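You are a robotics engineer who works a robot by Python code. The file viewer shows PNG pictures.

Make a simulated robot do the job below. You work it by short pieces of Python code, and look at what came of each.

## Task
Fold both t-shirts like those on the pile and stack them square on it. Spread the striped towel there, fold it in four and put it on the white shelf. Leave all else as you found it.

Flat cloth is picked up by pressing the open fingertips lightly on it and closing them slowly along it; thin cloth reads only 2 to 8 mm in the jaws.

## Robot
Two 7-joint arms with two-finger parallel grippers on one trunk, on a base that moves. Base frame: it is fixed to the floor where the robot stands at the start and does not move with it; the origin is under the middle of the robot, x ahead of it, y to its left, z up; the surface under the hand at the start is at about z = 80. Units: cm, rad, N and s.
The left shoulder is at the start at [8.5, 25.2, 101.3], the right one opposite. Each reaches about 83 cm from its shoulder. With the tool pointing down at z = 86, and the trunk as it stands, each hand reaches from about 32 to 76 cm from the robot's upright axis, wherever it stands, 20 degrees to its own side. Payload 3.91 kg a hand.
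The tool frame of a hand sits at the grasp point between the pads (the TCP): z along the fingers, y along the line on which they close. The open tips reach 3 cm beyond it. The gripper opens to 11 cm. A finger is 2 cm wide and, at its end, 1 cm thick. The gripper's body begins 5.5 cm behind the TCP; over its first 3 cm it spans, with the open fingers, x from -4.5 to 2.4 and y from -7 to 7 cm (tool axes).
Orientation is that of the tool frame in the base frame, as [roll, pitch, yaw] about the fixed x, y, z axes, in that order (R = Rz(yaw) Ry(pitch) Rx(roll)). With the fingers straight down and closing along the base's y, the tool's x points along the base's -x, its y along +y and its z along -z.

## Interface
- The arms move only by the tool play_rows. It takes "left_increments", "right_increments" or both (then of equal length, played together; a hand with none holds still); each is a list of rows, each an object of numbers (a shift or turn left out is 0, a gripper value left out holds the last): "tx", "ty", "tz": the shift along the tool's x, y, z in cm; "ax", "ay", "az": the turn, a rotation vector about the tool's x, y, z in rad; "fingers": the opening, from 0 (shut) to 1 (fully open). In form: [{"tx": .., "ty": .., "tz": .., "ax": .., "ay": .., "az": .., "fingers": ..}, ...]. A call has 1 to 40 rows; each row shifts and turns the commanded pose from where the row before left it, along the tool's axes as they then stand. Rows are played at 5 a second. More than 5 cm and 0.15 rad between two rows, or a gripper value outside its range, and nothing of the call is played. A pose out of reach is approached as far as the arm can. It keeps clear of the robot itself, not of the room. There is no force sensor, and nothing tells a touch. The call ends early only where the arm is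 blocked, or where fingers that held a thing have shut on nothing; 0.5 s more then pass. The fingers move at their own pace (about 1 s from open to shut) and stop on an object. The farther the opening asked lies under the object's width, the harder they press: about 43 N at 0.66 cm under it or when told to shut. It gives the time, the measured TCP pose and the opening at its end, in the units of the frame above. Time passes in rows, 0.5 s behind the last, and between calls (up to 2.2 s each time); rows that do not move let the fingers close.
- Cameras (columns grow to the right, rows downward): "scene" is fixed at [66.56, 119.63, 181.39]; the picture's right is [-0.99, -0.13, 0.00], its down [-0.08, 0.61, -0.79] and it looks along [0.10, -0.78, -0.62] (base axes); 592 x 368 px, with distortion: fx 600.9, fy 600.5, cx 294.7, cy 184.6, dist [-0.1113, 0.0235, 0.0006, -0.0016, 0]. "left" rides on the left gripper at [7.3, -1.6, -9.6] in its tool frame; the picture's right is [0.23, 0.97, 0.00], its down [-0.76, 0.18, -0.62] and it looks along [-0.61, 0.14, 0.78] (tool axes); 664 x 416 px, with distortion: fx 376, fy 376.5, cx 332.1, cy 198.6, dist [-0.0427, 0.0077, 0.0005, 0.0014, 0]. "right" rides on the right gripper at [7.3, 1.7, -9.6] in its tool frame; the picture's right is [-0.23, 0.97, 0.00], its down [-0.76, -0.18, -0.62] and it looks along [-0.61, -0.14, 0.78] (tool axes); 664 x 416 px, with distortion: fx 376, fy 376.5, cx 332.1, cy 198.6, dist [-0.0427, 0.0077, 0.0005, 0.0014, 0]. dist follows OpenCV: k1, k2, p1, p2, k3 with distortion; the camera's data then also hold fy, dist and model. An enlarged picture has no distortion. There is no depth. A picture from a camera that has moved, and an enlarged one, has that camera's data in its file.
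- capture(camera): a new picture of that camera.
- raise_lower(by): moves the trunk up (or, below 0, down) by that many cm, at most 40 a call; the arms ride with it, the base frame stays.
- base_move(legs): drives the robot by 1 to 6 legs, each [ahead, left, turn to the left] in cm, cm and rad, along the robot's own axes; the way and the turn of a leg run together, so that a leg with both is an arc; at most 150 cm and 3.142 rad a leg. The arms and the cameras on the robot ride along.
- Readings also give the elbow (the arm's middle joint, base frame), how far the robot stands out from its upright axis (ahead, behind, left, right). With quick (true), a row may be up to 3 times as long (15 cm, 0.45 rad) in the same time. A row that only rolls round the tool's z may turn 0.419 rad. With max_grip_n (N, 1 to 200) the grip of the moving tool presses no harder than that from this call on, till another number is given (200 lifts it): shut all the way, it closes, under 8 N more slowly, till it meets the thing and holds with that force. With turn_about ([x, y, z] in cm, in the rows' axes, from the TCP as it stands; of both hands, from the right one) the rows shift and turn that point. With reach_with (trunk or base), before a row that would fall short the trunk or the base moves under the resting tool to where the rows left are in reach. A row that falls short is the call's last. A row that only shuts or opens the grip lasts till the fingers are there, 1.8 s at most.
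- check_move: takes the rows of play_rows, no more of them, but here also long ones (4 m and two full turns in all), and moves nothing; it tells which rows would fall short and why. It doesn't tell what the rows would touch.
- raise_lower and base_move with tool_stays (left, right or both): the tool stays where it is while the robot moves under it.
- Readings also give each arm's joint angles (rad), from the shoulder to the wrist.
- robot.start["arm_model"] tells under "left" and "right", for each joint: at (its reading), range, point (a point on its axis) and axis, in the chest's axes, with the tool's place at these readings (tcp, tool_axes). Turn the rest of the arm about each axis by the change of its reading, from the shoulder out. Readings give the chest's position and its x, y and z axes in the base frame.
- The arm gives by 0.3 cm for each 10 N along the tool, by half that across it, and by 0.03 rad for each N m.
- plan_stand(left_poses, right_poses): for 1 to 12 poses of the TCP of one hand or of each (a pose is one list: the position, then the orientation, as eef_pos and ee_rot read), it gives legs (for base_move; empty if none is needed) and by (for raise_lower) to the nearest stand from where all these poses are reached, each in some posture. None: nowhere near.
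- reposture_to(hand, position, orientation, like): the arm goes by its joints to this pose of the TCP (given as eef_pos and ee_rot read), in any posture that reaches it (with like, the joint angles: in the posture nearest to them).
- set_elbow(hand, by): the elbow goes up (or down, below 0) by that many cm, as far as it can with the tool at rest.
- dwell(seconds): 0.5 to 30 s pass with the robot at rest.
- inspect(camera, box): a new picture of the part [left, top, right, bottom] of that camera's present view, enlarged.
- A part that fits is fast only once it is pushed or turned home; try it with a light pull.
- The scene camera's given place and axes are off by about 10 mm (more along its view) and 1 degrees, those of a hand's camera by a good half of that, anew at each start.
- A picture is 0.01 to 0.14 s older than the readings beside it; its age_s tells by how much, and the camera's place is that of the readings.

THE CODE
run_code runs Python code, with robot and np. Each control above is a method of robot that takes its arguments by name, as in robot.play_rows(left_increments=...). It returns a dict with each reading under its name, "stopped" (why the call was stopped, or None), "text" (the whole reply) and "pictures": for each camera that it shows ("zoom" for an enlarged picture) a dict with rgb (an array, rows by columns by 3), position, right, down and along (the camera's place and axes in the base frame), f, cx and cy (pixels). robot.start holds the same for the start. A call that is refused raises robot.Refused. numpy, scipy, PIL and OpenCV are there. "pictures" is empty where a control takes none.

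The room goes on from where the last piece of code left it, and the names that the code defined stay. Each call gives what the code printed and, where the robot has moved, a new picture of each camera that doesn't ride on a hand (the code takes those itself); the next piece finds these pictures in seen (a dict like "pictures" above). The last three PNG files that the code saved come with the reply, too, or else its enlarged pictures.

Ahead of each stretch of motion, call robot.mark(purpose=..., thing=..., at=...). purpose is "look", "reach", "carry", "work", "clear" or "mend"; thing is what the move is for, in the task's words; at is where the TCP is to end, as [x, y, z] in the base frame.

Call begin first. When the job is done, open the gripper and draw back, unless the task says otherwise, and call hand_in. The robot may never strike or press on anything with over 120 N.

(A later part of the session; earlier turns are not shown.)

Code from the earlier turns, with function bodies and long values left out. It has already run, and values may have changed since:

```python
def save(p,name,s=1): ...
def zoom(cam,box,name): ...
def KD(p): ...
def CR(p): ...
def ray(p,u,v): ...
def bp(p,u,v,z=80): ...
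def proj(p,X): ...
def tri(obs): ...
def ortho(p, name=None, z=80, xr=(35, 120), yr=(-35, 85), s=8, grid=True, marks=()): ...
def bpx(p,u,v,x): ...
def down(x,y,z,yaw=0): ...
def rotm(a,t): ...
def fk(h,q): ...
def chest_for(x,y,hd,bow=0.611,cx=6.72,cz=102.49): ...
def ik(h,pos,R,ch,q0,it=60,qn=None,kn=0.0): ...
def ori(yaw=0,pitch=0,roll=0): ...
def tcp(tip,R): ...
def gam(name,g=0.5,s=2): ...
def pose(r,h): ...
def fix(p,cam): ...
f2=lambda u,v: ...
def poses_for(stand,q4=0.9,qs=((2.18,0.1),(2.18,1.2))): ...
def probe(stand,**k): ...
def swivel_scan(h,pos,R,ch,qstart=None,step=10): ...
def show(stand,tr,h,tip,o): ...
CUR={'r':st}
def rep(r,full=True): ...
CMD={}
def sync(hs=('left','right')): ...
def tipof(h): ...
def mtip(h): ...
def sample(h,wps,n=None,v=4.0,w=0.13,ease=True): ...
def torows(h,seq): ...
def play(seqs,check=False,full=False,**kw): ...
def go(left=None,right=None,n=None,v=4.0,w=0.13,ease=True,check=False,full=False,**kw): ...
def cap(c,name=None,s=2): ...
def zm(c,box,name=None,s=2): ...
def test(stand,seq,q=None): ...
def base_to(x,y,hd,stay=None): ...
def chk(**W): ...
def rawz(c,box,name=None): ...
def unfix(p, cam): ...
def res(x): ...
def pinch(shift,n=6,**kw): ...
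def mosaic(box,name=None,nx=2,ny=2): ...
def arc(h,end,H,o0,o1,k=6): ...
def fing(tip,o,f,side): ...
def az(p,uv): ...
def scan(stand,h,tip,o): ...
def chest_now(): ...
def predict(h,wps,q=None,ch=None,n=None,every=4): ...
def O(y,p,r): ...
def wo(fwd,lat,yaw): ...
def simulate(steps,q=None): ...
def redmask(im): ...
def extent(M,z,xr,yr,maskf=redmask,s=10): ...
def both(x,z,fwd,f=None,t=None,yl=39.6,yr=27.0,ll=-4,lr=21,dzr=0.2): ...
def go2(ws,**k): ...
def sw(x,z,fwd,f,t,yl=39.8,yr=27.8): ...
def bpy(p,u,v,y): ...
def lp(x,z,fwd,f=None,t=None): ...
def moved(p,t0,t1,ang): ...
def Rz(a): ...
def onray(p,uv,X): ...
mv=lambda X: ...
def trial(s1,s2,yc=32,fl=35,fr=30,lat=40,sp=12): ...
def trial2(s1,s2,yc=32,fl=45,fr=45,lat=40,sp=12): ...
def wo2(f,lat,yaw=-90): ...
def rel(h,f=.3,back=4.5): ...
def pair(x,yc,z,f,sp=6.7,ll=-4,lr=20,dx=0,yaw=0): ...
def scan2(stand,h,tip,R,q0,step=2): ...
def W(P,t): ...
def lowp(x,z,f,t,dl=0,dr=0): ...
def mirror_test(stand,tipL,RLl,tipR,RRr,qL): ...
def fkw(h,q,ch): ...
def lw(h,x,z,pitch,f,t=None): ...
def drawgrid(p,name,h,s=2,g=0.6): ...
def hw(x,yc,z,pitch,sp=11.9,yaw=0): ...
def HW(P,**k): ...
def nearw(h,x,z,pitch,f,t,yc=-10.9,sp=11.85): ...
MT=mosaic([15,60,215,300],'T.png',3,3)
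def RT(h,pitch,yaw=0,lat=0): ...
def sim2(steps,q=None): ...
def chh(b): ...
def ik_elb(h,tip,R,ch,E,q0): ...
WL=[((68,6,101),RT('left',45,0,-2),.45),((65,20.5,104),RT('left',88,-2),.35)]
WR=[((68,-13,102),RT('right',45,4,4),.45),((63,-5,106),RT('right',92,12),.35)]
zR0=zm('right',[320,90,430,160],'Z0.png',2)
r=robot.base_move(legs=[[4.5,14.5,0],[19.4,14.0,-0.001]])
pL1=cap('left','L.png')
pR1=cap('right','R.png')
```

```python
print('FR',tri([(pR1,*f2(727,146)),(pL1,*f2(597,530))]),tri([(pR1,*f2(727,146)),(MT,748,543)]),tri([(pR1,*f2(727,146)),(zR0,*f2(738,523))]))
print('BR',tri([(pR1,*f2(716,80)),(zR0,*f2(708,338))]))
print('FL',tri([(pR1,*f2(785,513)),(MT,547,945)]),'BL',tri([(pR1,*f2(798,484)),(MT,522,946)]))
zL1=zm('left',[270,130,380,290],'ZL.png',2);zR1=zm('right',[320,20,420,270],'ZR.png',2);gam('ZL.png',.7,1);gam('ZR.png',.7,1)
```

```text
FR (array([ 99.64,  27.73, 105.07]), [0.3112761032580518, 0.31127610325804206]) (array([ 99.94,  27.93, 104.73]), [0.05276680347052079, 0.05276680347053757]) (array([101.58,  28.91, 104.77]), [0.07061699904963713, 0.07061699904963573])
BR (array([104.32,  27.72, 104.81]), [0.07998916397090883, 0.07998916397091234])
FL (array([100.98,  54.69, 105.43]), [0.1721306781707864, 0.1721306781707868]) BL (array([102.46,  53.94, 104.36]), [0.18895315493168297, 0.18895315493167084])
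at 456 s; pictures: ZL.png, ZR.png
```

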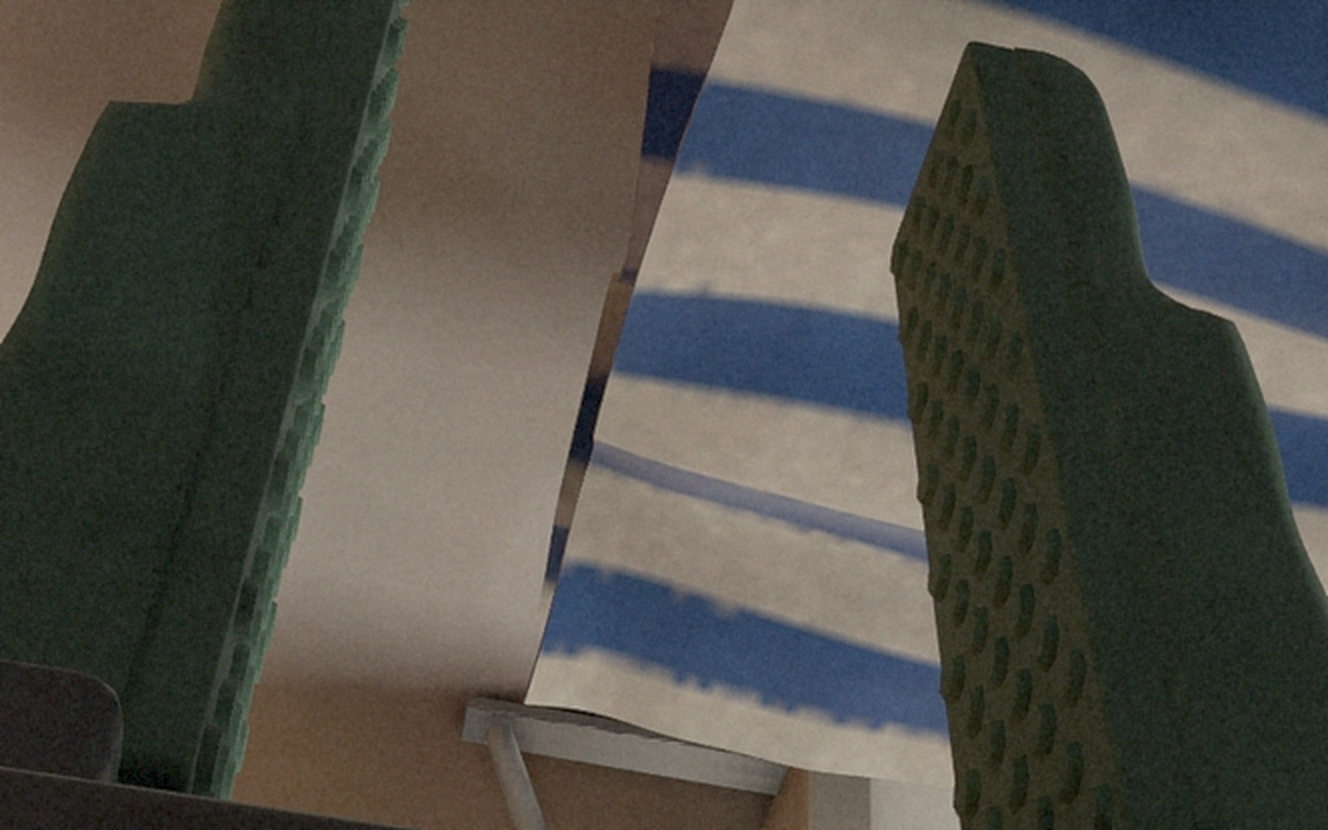

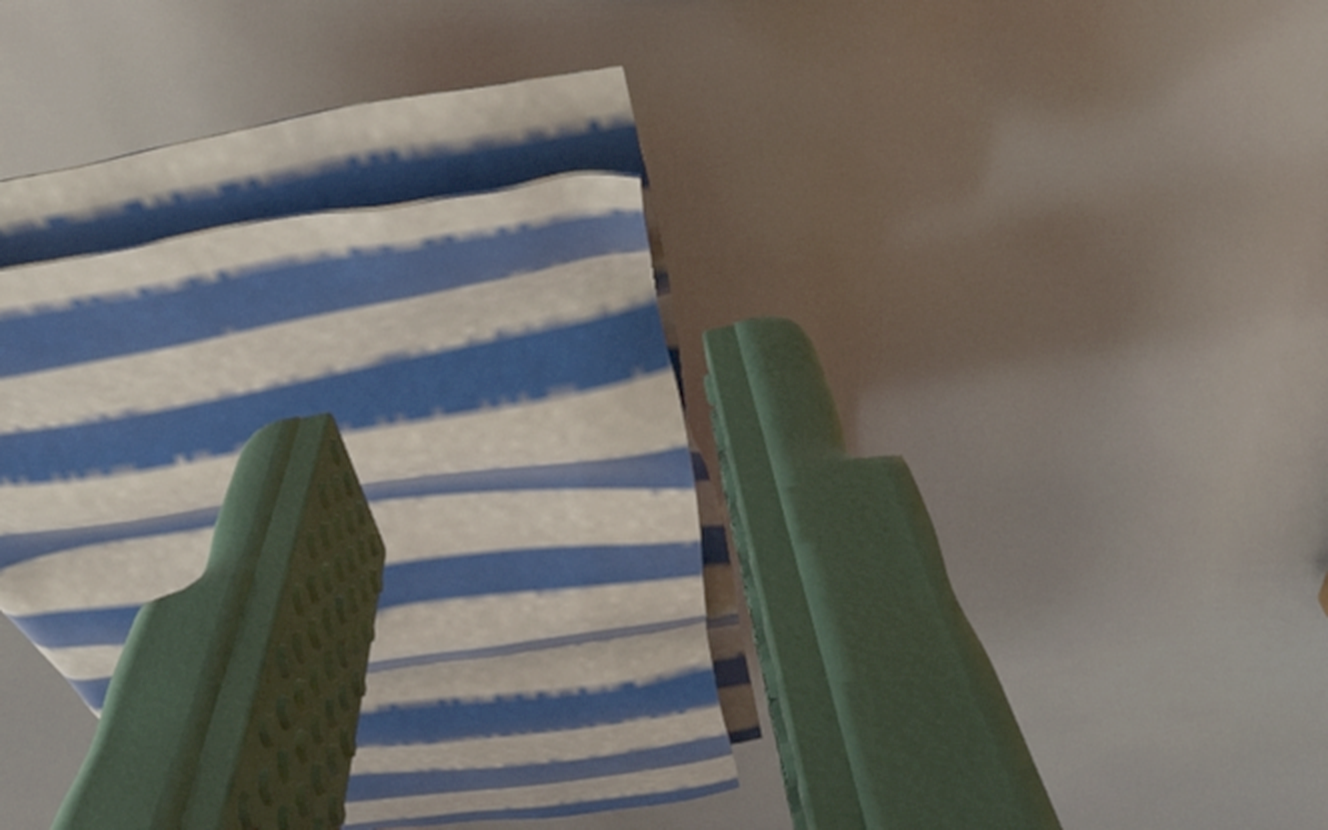

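```python
def farw(h,P,pitch,yaw,f,t=None,lat=0):
    R=RT(h,pitch,yaw,lat);side=-1 if h=='left' else 1   # finger that is lower / toward the wall when pitched up
    w=(fing(P,R,f,side),R,f)
    return w+(t,) if t else w
WR=[farw('right',(93,26.5,102),110,10,.42),farw('right',(99.0,29.0,103.0),127,7,.45)]
WL=[farw('left',(90.5,50.5,101.5),105,0,.42),farw('left',(92,52.3,102),122,0,.45)]
for w_ in WR+WL:print(w_[0],w_[1][:,1])
predict('left',WL,n=12,every=2);predict('right',WR,n=12,every=3)
```

```text
[ 92.22  26.36 104.17] [ 0.34  0.06 -0.94]
[ 97.52  28.82 104.98] [ 0.6   0.07 -0.8 ]
[ 89.9   50.5  103.73] [-0.26  0.    0.97]
[ 90.69  52.3  104.1 ] [-0.53  0.    0.85]
l 1 tip [ 89.  49. 104.] elb [41. 52. 88.] wr [ 67.  50. 103.] q [ 0.36  0.27  0.06  2.17  0.14 -0.57 -1.42] 
l 3 tip [ 90.  50. 104.] elb [40. 51. 88.] wr [ 68.  50. 101.] q [ 0.34  0.25  0.07  2.11  0.12 -0.39 -1.43] 
l 5 tip [ 90.  50. 104.] elb [40. 51. 87.] wr [69. 50. 98.] q [ 0.33  0.22  0.09  2.03  0.1  -0.19 -1.44] 
l 7 tip [ 90.  51. 104.] elb [40. 51. 87.] wr [70. 51. 96.] q [ 0.34  0.22  0.09  1.93  0.1   0.01 -1.44] 
l 9 tip [ 90.  52. 104.] elb [41. 50. 87.] wr [71. 52. 94.] q [ 0.37  0.22  0.09  1.84  0.1   0.18 -1.44] 
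l 11 tip [ 91.  52. 104.] elb [42. 50. 87.] wr [72. 52. 92.] q [ 0.39  0.21  0.09  1.77  0.1   0.3  -1.44] 
r 2 tip [ 89.  24. 105.] elb [ 69.  -9. 110.] wr [ 68.  20. 101.] q [ 1.65  0.14 -1.86  1.77 -0.51 -1.55  0.27] 
r 5 tip [ 92.  26. 104.] elb [ 68.  -6. 109.] wr [72. 23. 97.] q [ 1.61  0.03 -1.91  1.48 -0.69 -1.52  0.41] 
r 8 tip [ 95.  28. 104.] elb [ 67.  -1. 107.] wr [76. 25. 94.] q [ 1.56 -0.11 -1.95  1.13 -0.82 -1.5   0.56] 
r 11 tip [ 98.  29. 105.] elb [ 65.   4. 106.] wr [80. 27. 92.] q [ 1.51 -0.26 -1.98  0.76 -0.91 -1.46  0.73]
at 456 s; pictures: none, as the robot has not moved
```

```python
a=zm('scene',[315,35,405,100],'A.png',2);b=zm('scene',[340,260,500,368],'B.png',2);gam('B.png',.6,1)
E=np.array(CUR['r']['right_elbow']);print(proj(a,E[None])*2,a['f']*2/np.dot(E-a['position'],a['along']))
E=np.array(CUR['r']['left_elbow']);print(proj(b,E[None])*2,b['f']*2/np.dot(E-b['position'],b['along']))
print(robot.check_move(left_increments=torows('left',sample('left',WL,12)))['text'])
```

```text
[[507.24 449.47]] 46.41331169346197
[[979.71 745.18]] 37.21327029925221
every row is in reach
at 456 s; pictures: scene, A.png, B.png
```

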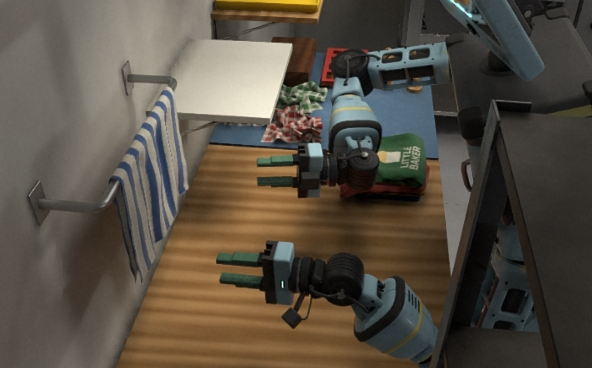

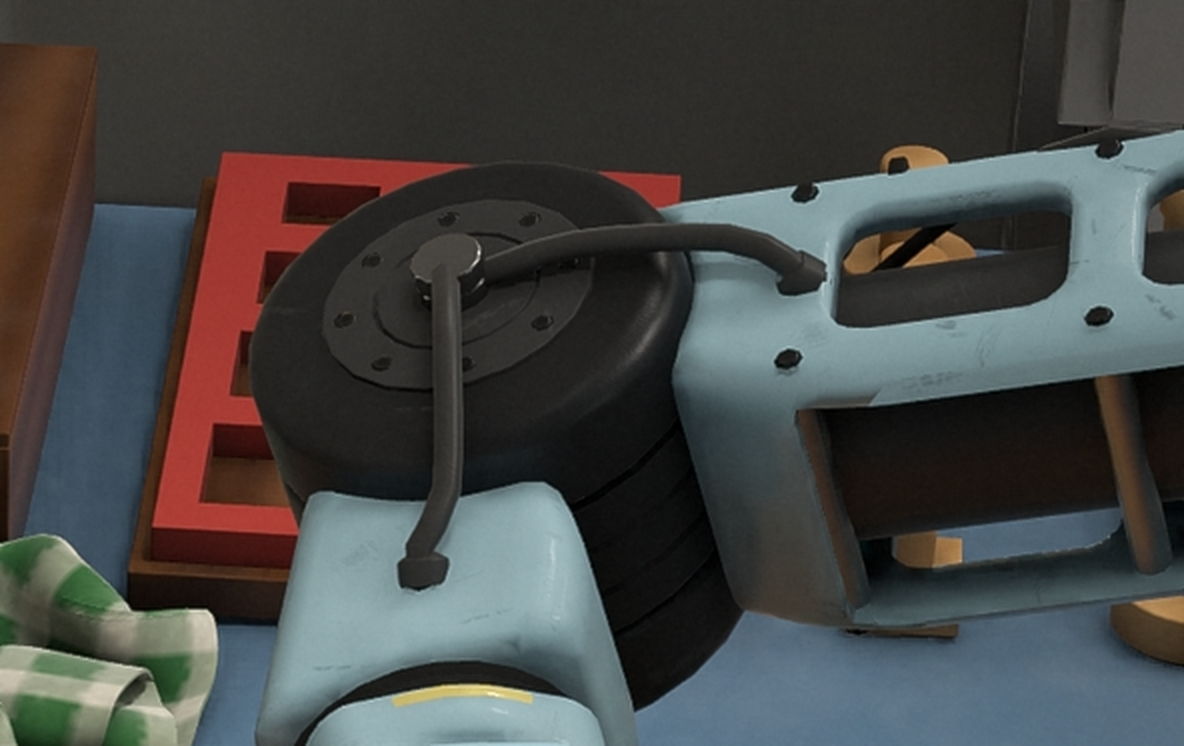

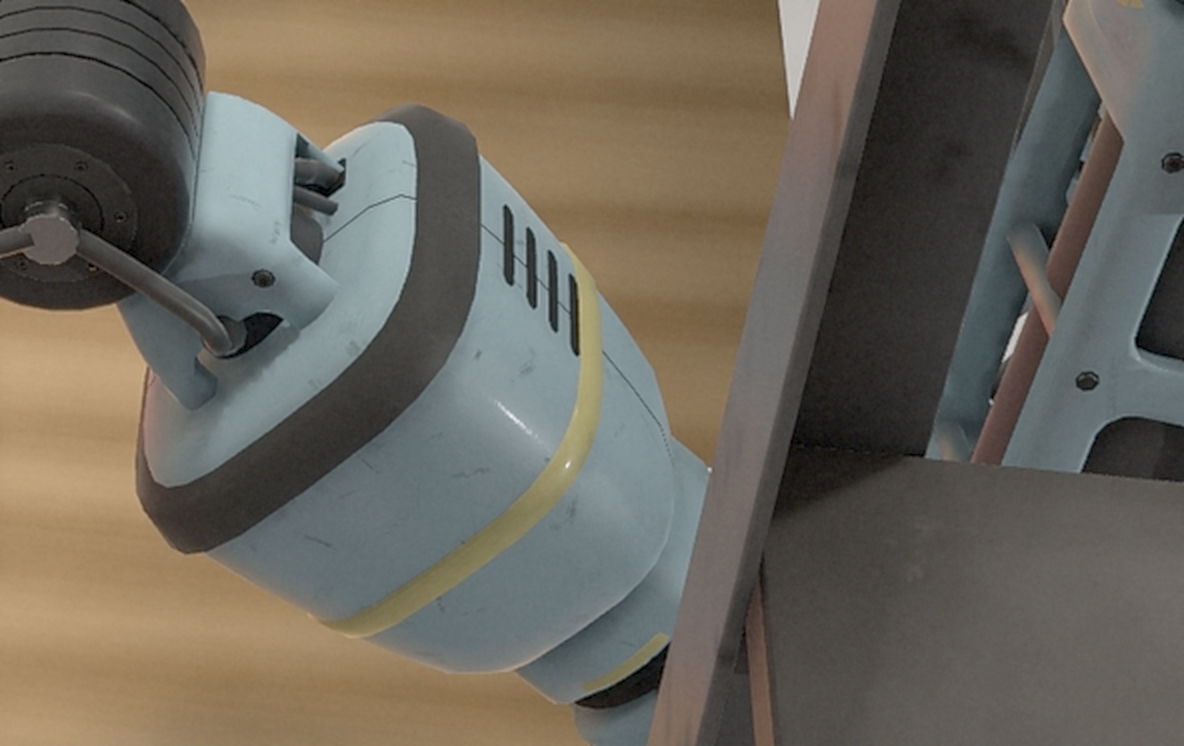

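```python
WR=[farw('right',(93,26,102),110,15,.42),farw('right',(99.0,28.5,103.0),126,18,.45)]
WL=[farw('left',(91,50.5,102.5),105,0,.42),farw('left',(93,52.3,103),120,0,.45)]
predict('right',WR+[farw('right',(102.3,29.6,106),126,18,.45)],n=12,every=4)
robot.mark(purpose='reach',thing='striped towel',at=[98,29,106])
r=go(left=WL,right=WR,n=10,full=True)
pL2=cap('left','L.png');pR2=cap('right','R.png');gam('L.png',.7,1);gam('R.png',.7,1)
M=mosaic([90,130,260,300],'S.png',2,2)
```

```text
r 3 tip [ 91.  25. 104.] elb [ 69.  -9. 110.] wr [70. 20. 99.] q [ 1.64  0.13 -1.9   1.66 -0.64 -1.48  0.37] 
r 7 tip [ 96.  27. 105.] elb [ 68.  -3. 108.] wr [78. 22. 93.] q [ 1.58 -0.04 -1.97  1.14 -0.94 -1.4   0.72] 
r 11 tip [101.  29. 108.] elb [ 67.   2. 109.] wr [84. 24. 95.] q [ 1.6  -0.19 -1.96  0.78 -0.98 -1.27  0.91] 
l tcp [89.17, 52.26, 103.7] open 4.86 elb [42.6, 50.59, 87.59] q [0.424, 0.218, 0.089, 1.792, 0.08, 0.213, -1.419]
r tcp [95.26, 27.31, 103.24] open 4.91 elb [67.1, -0.9, 106.91] q [1.555, -0.115, -1.976, 0.946, -1.016, -1.374, 0.836]
t 458.6 base [32.45, 17.74, -0.003] chest [35.15, 17.91, 120.4] [0.9399, -0.0046, -0.3413] out [67.0, 28.0, 45.0, 31.0] [-45.5, 6.0]
at 459 s; pictures: scene, L.png, R.png, S.png
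```

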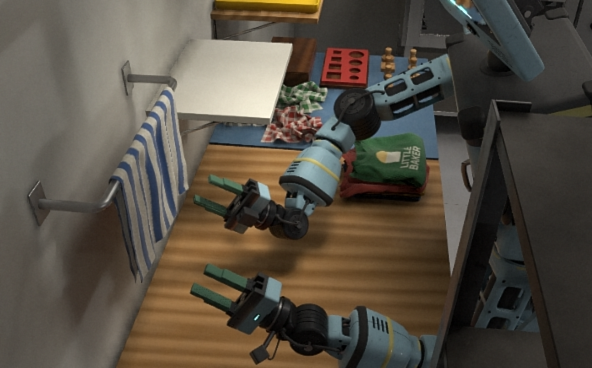

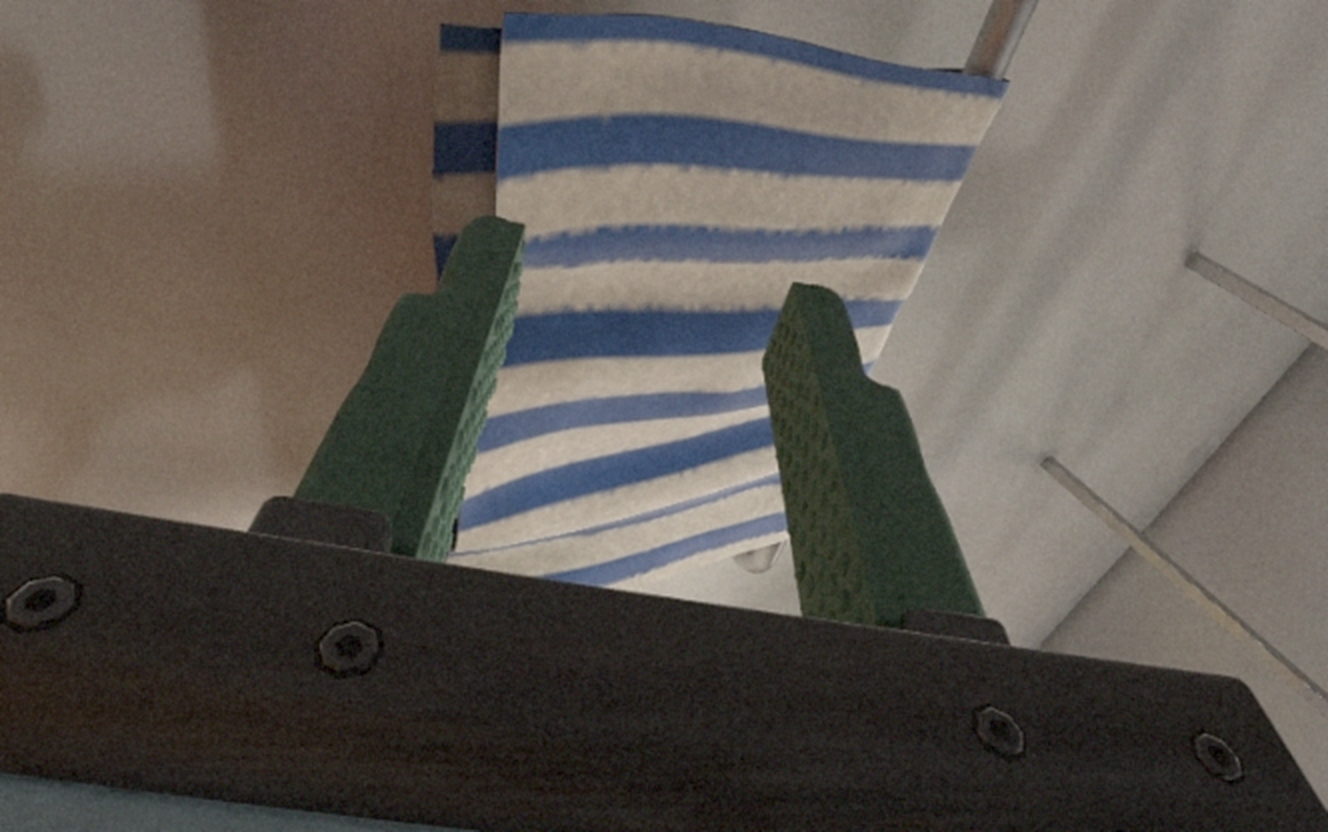

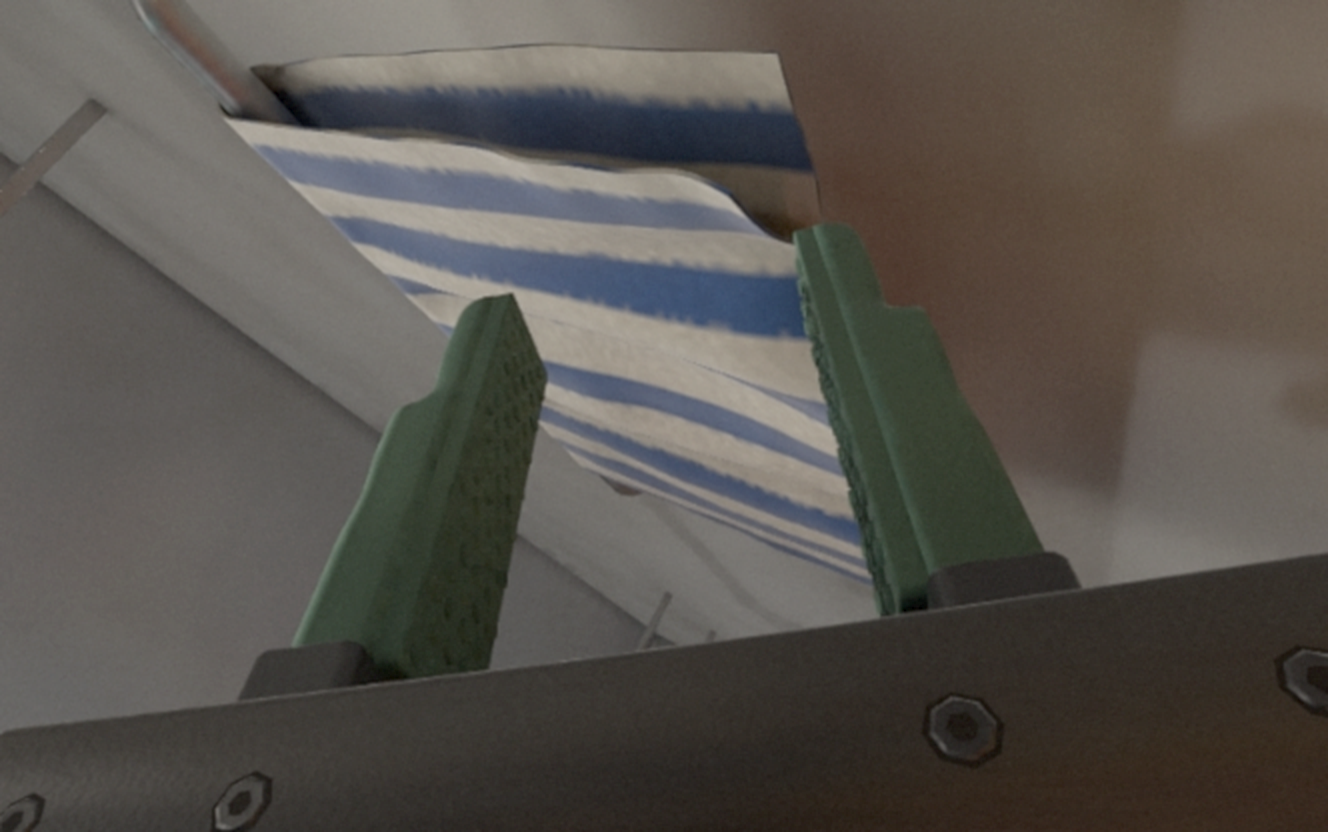

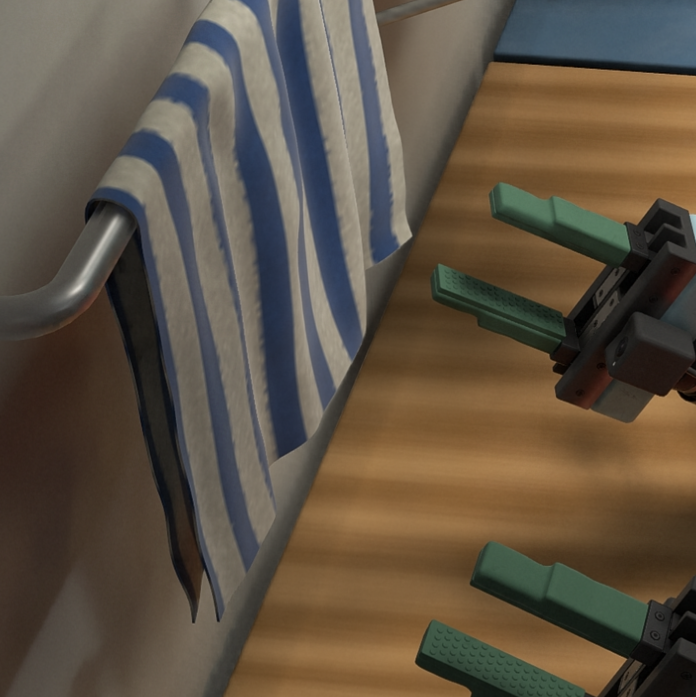

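```python
print('FR',tri([(pR1,*f2(727,146)),(pR2,*f2(803,246))]),tri([(pR2,*f2(803,246)),(M,411,236)]))
print('BR',tri([(pR1,*f2(716,80)),(pR2,*f2(778,54))]))
print('B stripe1',tri([(pR1,*f2(723,113)),(pR2,*f2(795,112))]),'B stripe1b',tri([(pR1,*f2(730,147)),(pR2,*f2(813,172))]))
print('F stripe1',tri([(pR1,*f2(729,166)),(M,398,243)]),tri([(pR1,*f2(731,189)),(M,373,265)]))
print('FL',tri([(pL2,*f2(505,12)),(M,218,622)]),tri([(pL2,*f2(505,12)),(pR1,*f2(785,513))]))
print('BL',tri([(pL2,*f2(441,24)),(M,193,623)]),tri([(pL2,*f2(441,24)),(pR1,*f2(798,484))]))
t,R,f=tipof('right'),CMD['right'][1],CMD['right'][2]
for s in(1,-1):
    P=t+f*5.5*R[:,1]+s*R[:,0];print(P,proj(M,P[None]),proj(pR2,P[None])*2)
t,R,f=tipof('left'),CMD['left'][1],CMD['left'][2]
for s in(1,-1):
    P=t-f*5.5*R[:,1]+s*R[:,0];print(P,proj(M,P[None]),proj(pL2,P[None])*2)
```

```text
FR (array([100.97,  29.27, 104.42]), [0.7492130784979156, 0.749213078497928]) (array([ 99.9 ,  28.33, 103.93]), [0.7619384738267532, 0.7619384738267692])
BR (array([103.04,  27.03, 104.85]), [0.03381437920495752, 0.03381437920495784])
B stripe1 (array([102.94,  28.33, 104.82]), [0.017024877604016737, 0.017024877604017608]) B stripe1b (array([102.81,  29.8 , 104.77]), [0.04392635607968787, 0.04392635607968658])
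F stripe1 (array([100.32,  28.93, 104.87]), [0.016168014694462995, 0.016168014694457816]) (array([101.16,  30.61, 104.89]), [0.12109928900926888, 0.12109928900923157])
FL (array([100.82,  54.75, 105.36]), [0.08896405380318709, 0.08896405380319809]) (array([101.08,  54.6 , 105.53]), [0.01005791195784475, 0.010057911957853218])
BL (array([102.35,  53.93, 104.23]), [0.12876766316166338, 0.1287676631616419]) (array([102.54,  53.76, 104.43]), [0.056328000378214456, 0.05632800037819463])
[ 99.31  27.55 103.  ] [[428.68 256.65]] [[788.76 219.52]]
[ 98.69  29.45 103.  ] [[430.94 281.4 ]] [[802.38 315.94]]
[ 93.   53.3 103. ] [[417.54 650.31]] [[520.51 217.97]]
[ 93.   51.3 103. ] [[429.67 615.24]] [[508.47 309.93]]
at 459 s; pictures: none, as the robot has not moved
```

```python
WR=[farw('right',(101.2,28.8,103.6),126,18,.45,2.5),farw('right',(101.9,28.95,104.7),127,18,.45,4),farw('right',(102.45,29.05,105.8),128,18,.42,5.5)]
r=go(right=WR,n=6)
pR3=cap('right','R.png');gam('R.png',.7,1)
M=mosaic([90,130,260,300],'S.png',2,2)
```

```text
l tcp [89.16, 52.26, 103.68] open 4.86 elb [42.61, 50.5, 87.6] 
r tcp [98.84, 27.8, 105.78] open 4.6 elb [66.6, 2.1, 107.6]
at 461 s; pictures: scene, R.png, S.png
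```

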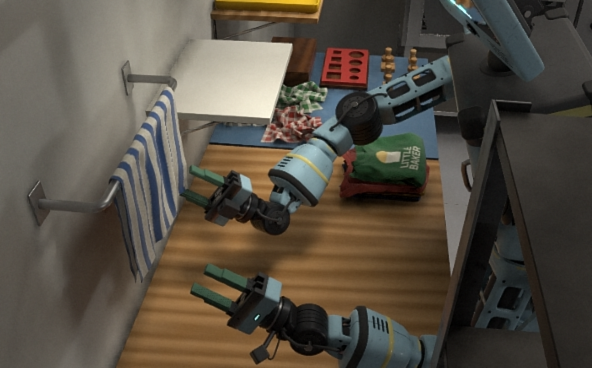

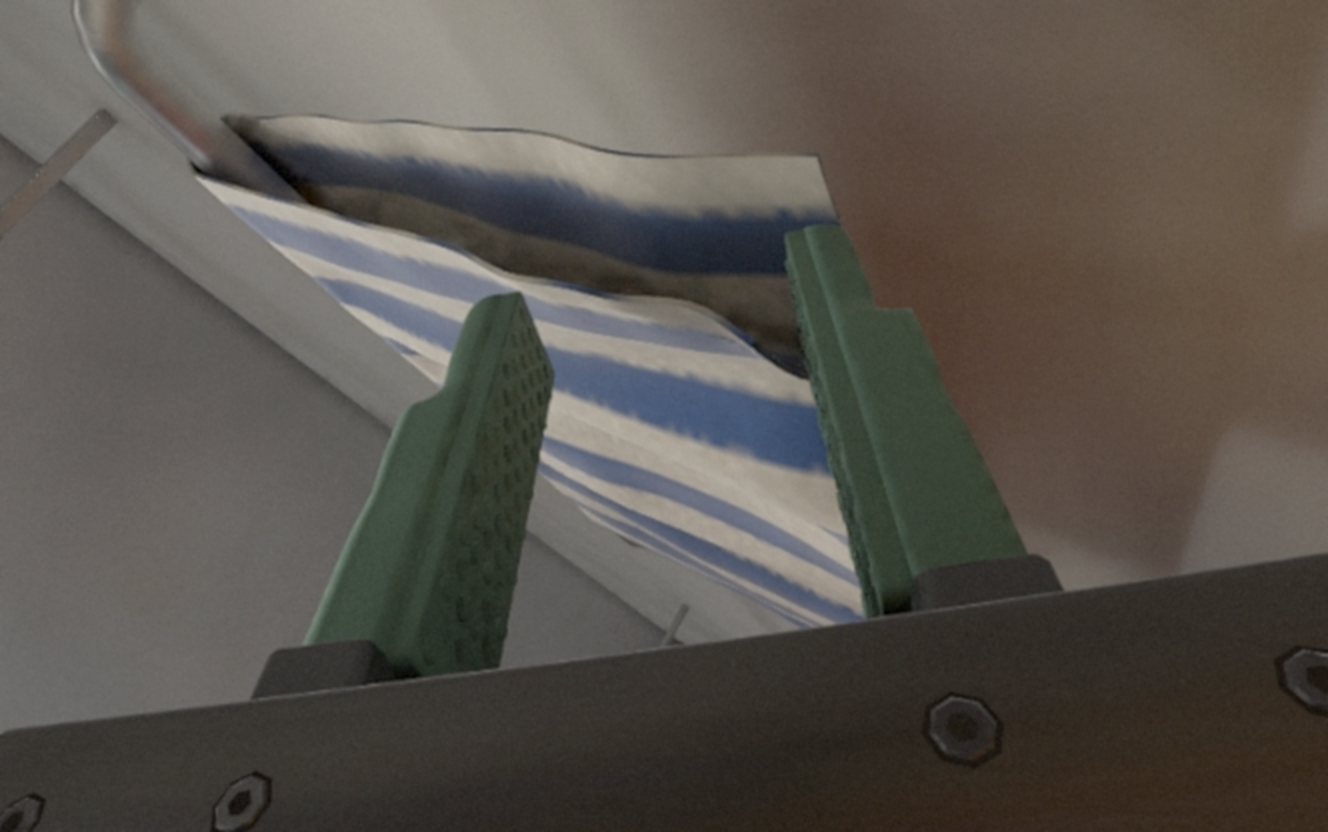

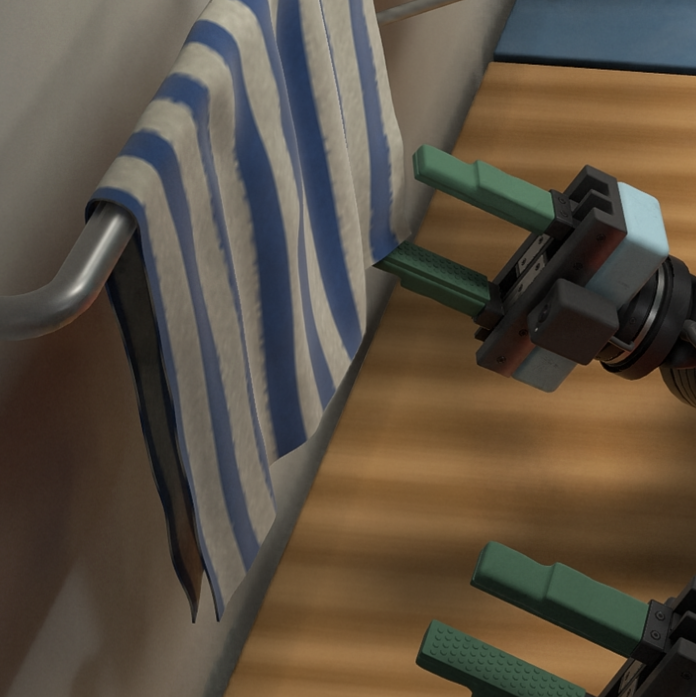

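```python
R=CMD['right'][1];t=tipof('right');c_=R[:,1];d_=R[:,2]
r=pinch({'right':c_*0.9+d_*0.3},n=6)
pR4=cap('right','R0.png');gam('R0.png',.7,1)
if r['right_opening']>0.05:
    robot.mark(purpose='work',thing='striped towel',at=[90,27,109])
    r=go(right=[((96.5,28.3,107.8),RT('right',122,14),None),((92,27.6,109.3),RT('right',116,10),None)],n=7)
pL4=cap('left','L.png');gam('L.png',.7,1)
M=mosaic([90,130,260,300],'S.png',2,2)
```

```text
l tcp [89.15, 52.26, 103.69] open 4.86 elb [42.6, 50.61, 87.59] 
r tcp [99.55, 28.13, 105.22] open 0.2 elb [65.8, 3.8, 107.1] 
l tcp [89.14, 52.25, 103.7] open 4.86 elb [42.61, 50.61, 87.71] 
r tcp [89.25, 27.08, 108.0] open 0.2 elb [68.68, -4.91, 109.72]
at 465 s; pictures: scene, R0.png, L.png, S.png
```

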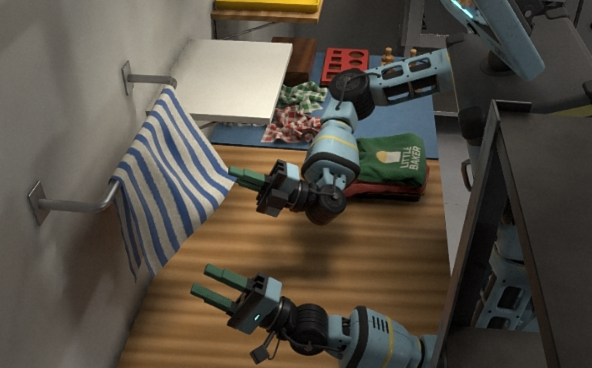

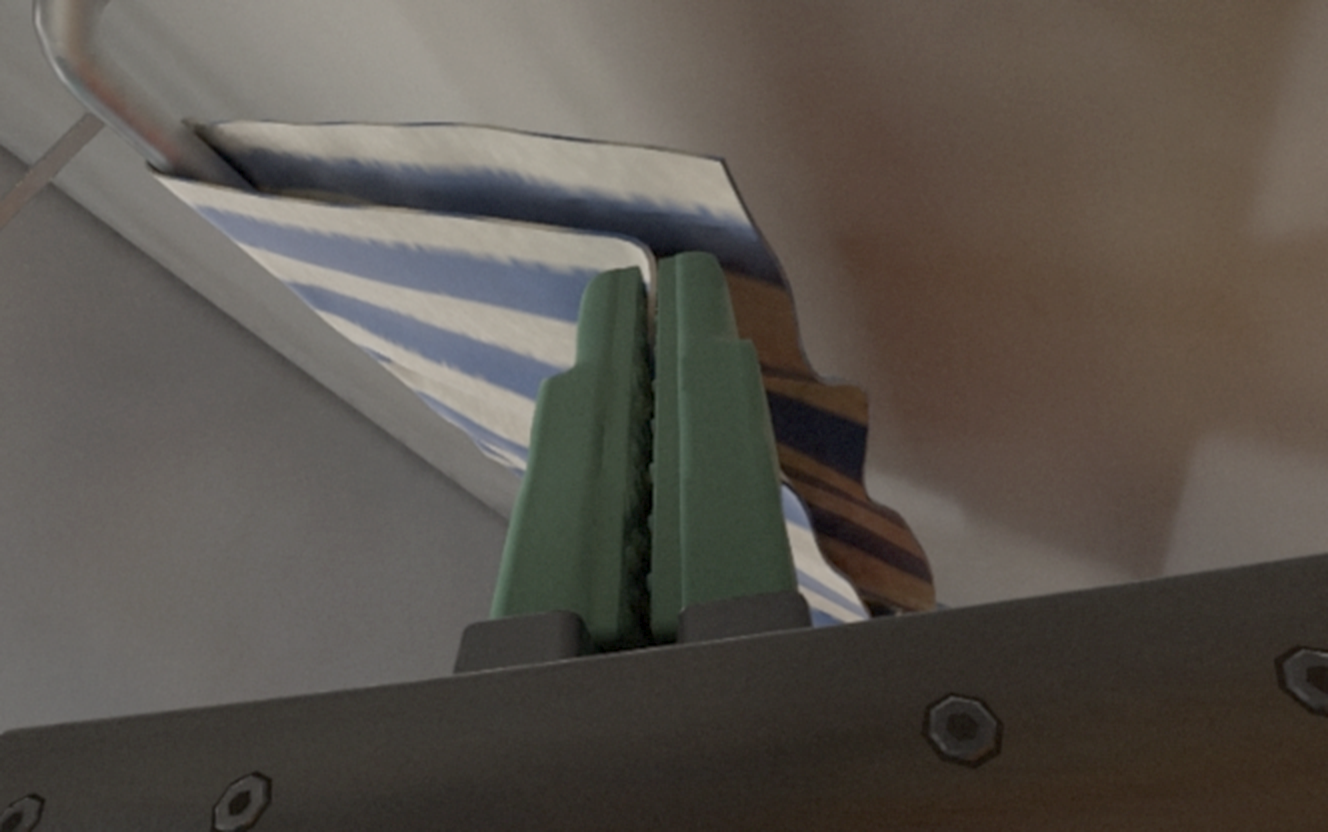

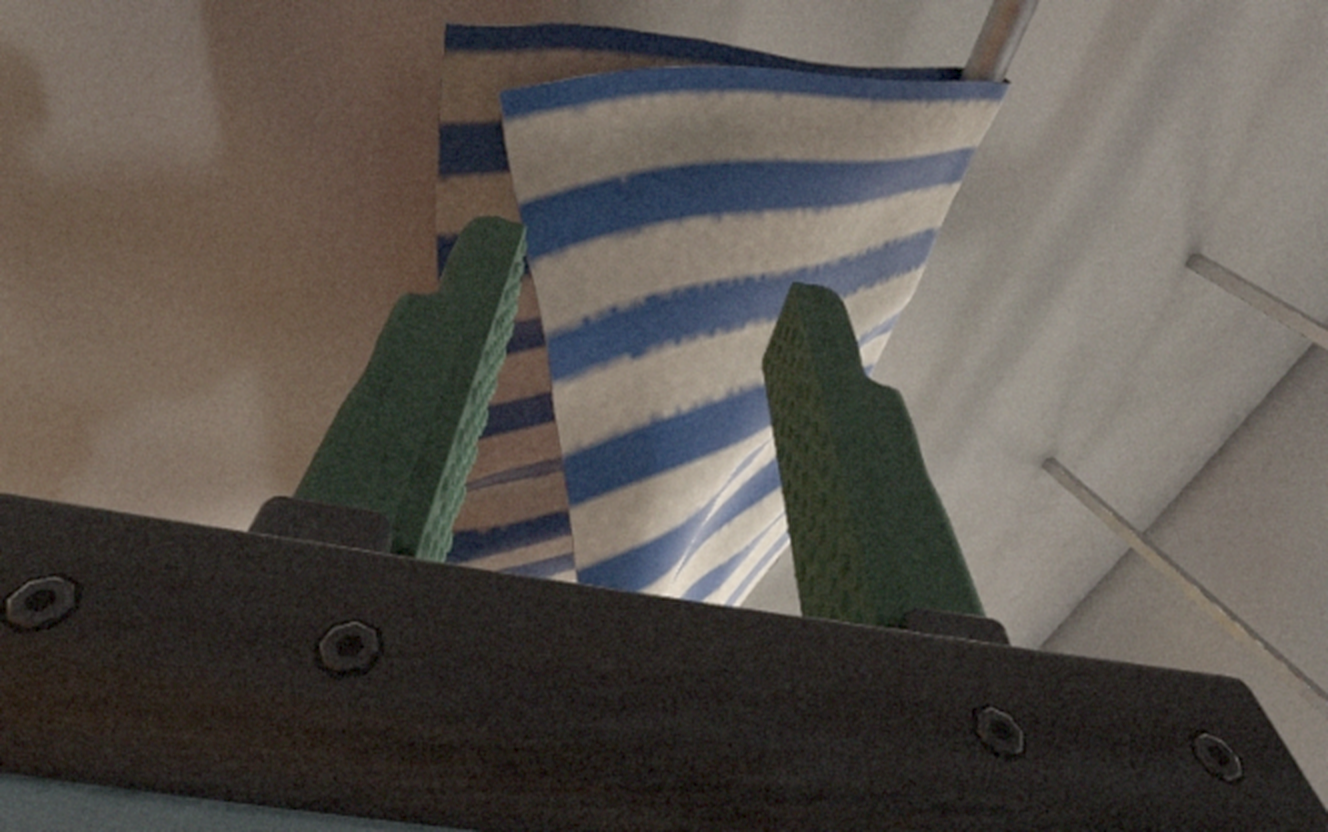

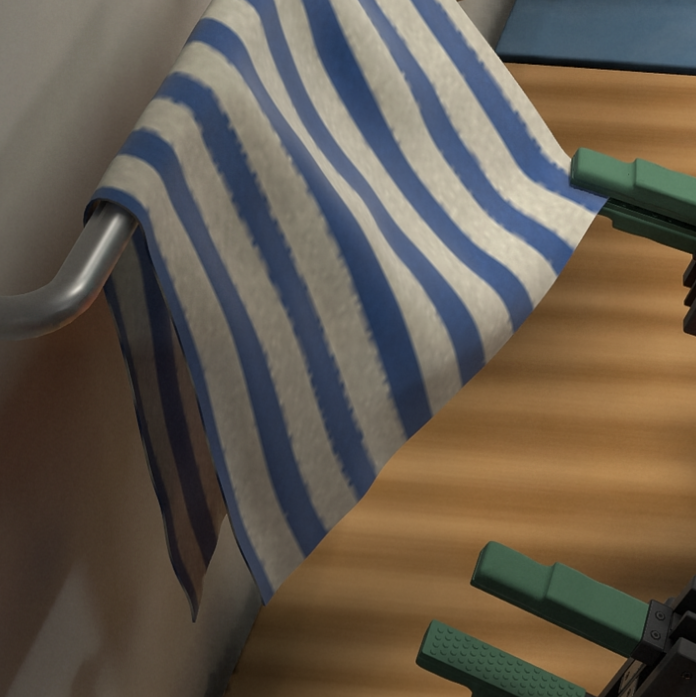

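```python
print(tri([(pL4,*f2(502,91)),(M,264,606)]))
print(tri([(pL4,*f2(504,118)),(M,274,595)]))
print(tri([(pL4,*f2(519,205)),(M,310,557)]))
print(tri([(pL4,*f2(531,258)),(M,328,535)]))
print(tri([(pL4,*f2(446,25)),(M,194,622)]))
```

```text
(array([ 99.39,  53.28, 104.91]), [0.06730629610085853, 0.06730629610088316])
(array([ 99.15,  52.69, 104.95]), [0.048248418262806785, 0.04824841826280121])
(array([ 98.19,  50.73, 105.27]), [0.026959321011411356, 0.026959321011416685])
(array([ 97.66,  49.52, 105.52]), [0.04436804050431279, 0.04436804050431159])
(array([102.29,  53.94, 104.31]), [0.13050444571167047, 0.13050444571164135])
at 465 s; pictures: none, as the robot has not moved
```

```python
WL=[farw('left',(98.9,51.9,103.5),125,-7,.45,4),farw('left',(100.2,51.8,104.8),127,-8,.45,5.6),farw('left',(100.9,51.7,106.15),128,-8,.42,7)]
predict('left',WL,n=8,every=2)
robot.mark(purpose='reach',thing='striped towel',at=[98,52,106])
r=go(left=WL,n=8,full=True)
pL5=cap('left','L.png');gam('L.png',.7,1)
M=mosaic([90,130,260,300],'S.png',2,2)
```

```text
l 1 tip [ 94.  52. 105.] elb [45. 52. 89.] wr [76. 53. 94.] q [ 0.51  0.26  0.04  1.66  0.1   0.3  -1.38] 
l 3 tip [ 97.  52. 105.] elb [48. 53. 90.] wr [79. 54. 93.] q [ 0.61  0.31 -0.02  1.51  0.11  0.42 -1.32] 
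l 5 tip [ 99.  52. 107.] elb [50. 54. 91.] wr [81. 54. 94.] q [ 0.69  0.33 -0.06  1.41  0.11  0.49 -1.29] 
l 7 tip [ 99.  52. 108.] elb [52. 54. 92.] wr [82. 54. 94.] q [ 0.72  0.33 -0.06  1.39  0.11  0.49 -1.29] 
l tcp [97.18, 52.2, 106.24] open 4.55 elb [51.59, 53.5, 91.5] q [0.726, 0.325, -0.059, 1.391, 0.096, 0.487, -1.276]
r tcp [89.29, 27.09, 107.96] open 0.2 elb [68.59, -4.78, 109.68] q [1.635, 0.007, -1.861, 1.468, -0.759, -1.525, 0.368]
t 467.0 base [32.45, 17.73, -0.003] chest [35.12, 17.92, 120.46] [0.9405, -0.0046, -0.3397] out [69.0, 28.0, 46.0, 31.0] [-45.5, 6.0]
  dev left [ 0.03 -0.03  0.12]
at 467 s; pictures: scene, L.png, S.png
```

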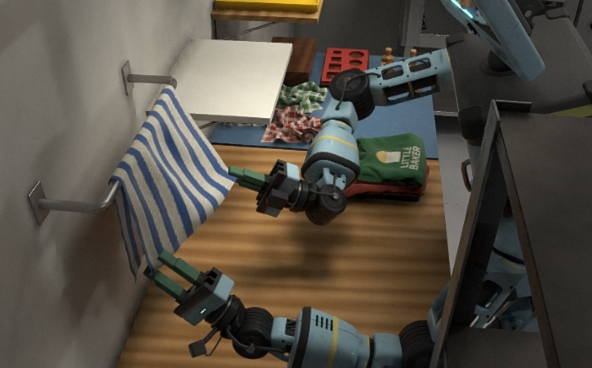

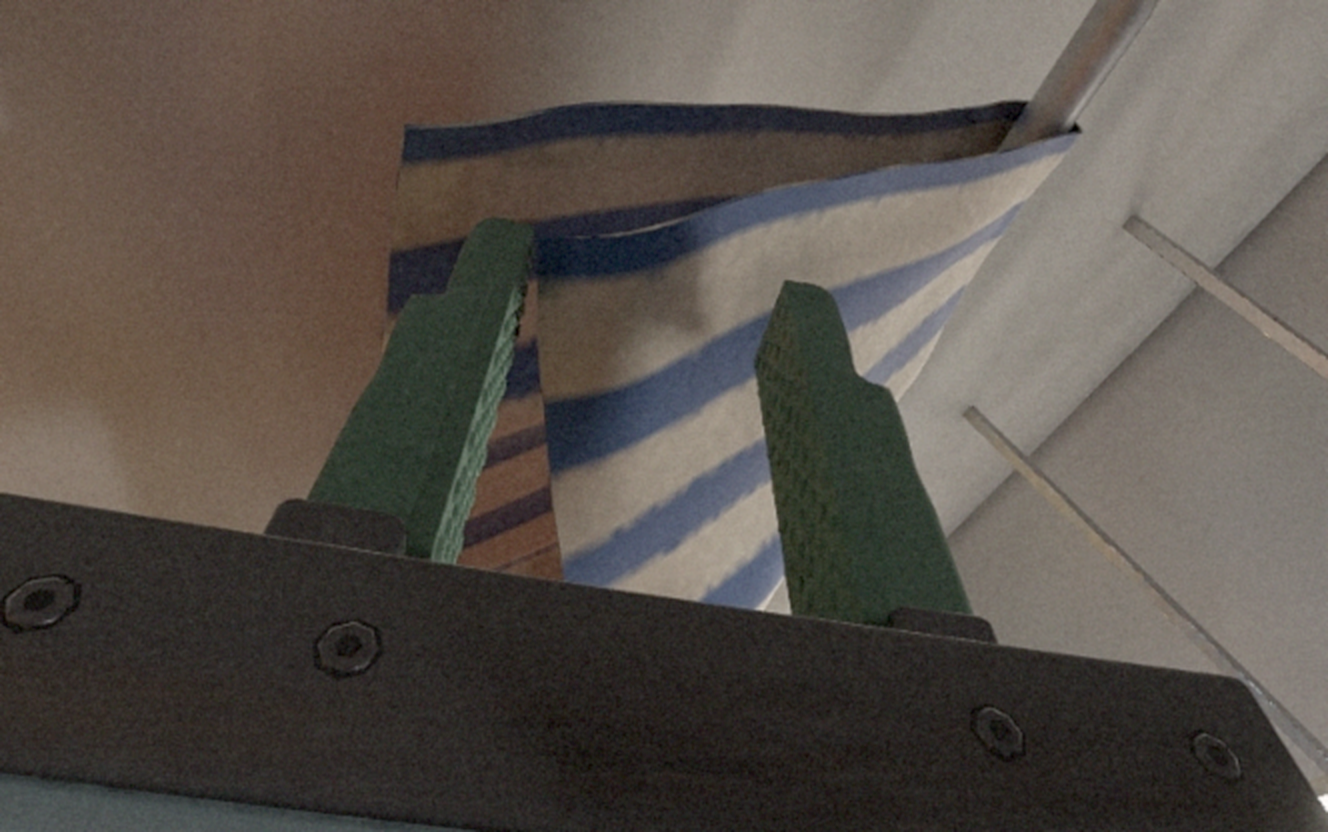

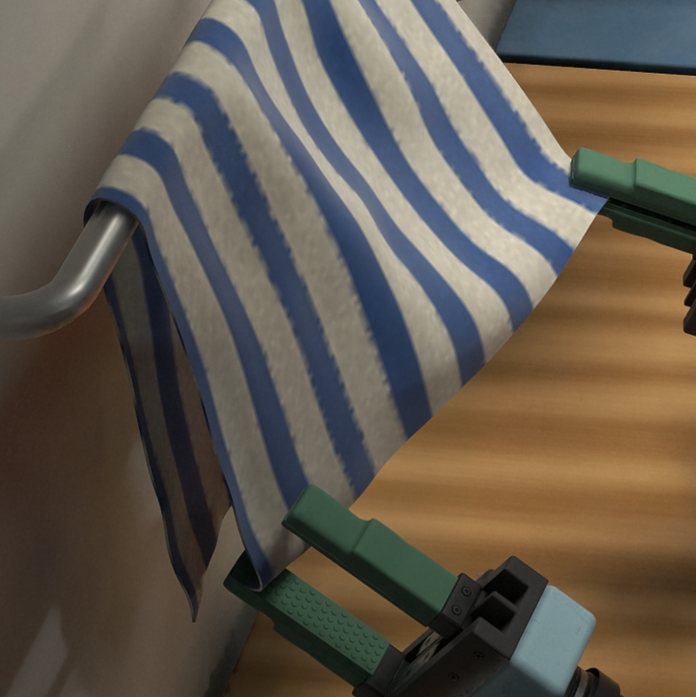

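```python
R=CMD['left'][1];c_=-R[:,1];d_=R[:,2]
r=pinch({'left':c_*1.0+d_*0.7},n=6)
pL6=cap('left','L.png');gam('L.png',.7,1)
M=mosaic([90,130,260,300],'S.png',2,2)
print(tipof('left'),tipof('right'))
```

```text
l tcp [98.36, 52.12, 105.87] open 0.88 elb [52.8, 53.19, 92.0] 
r tcp [89.29, 27.1, 107.96] open 0.2 elb [68.59, -4.78, 109.68] 
  dev left [0.05 0.06 0.1 ]
[100.65  51.74 107.61] [ 92.   27.6 109.3]
at 469 s; pictures: scene, L.png, S.png
```

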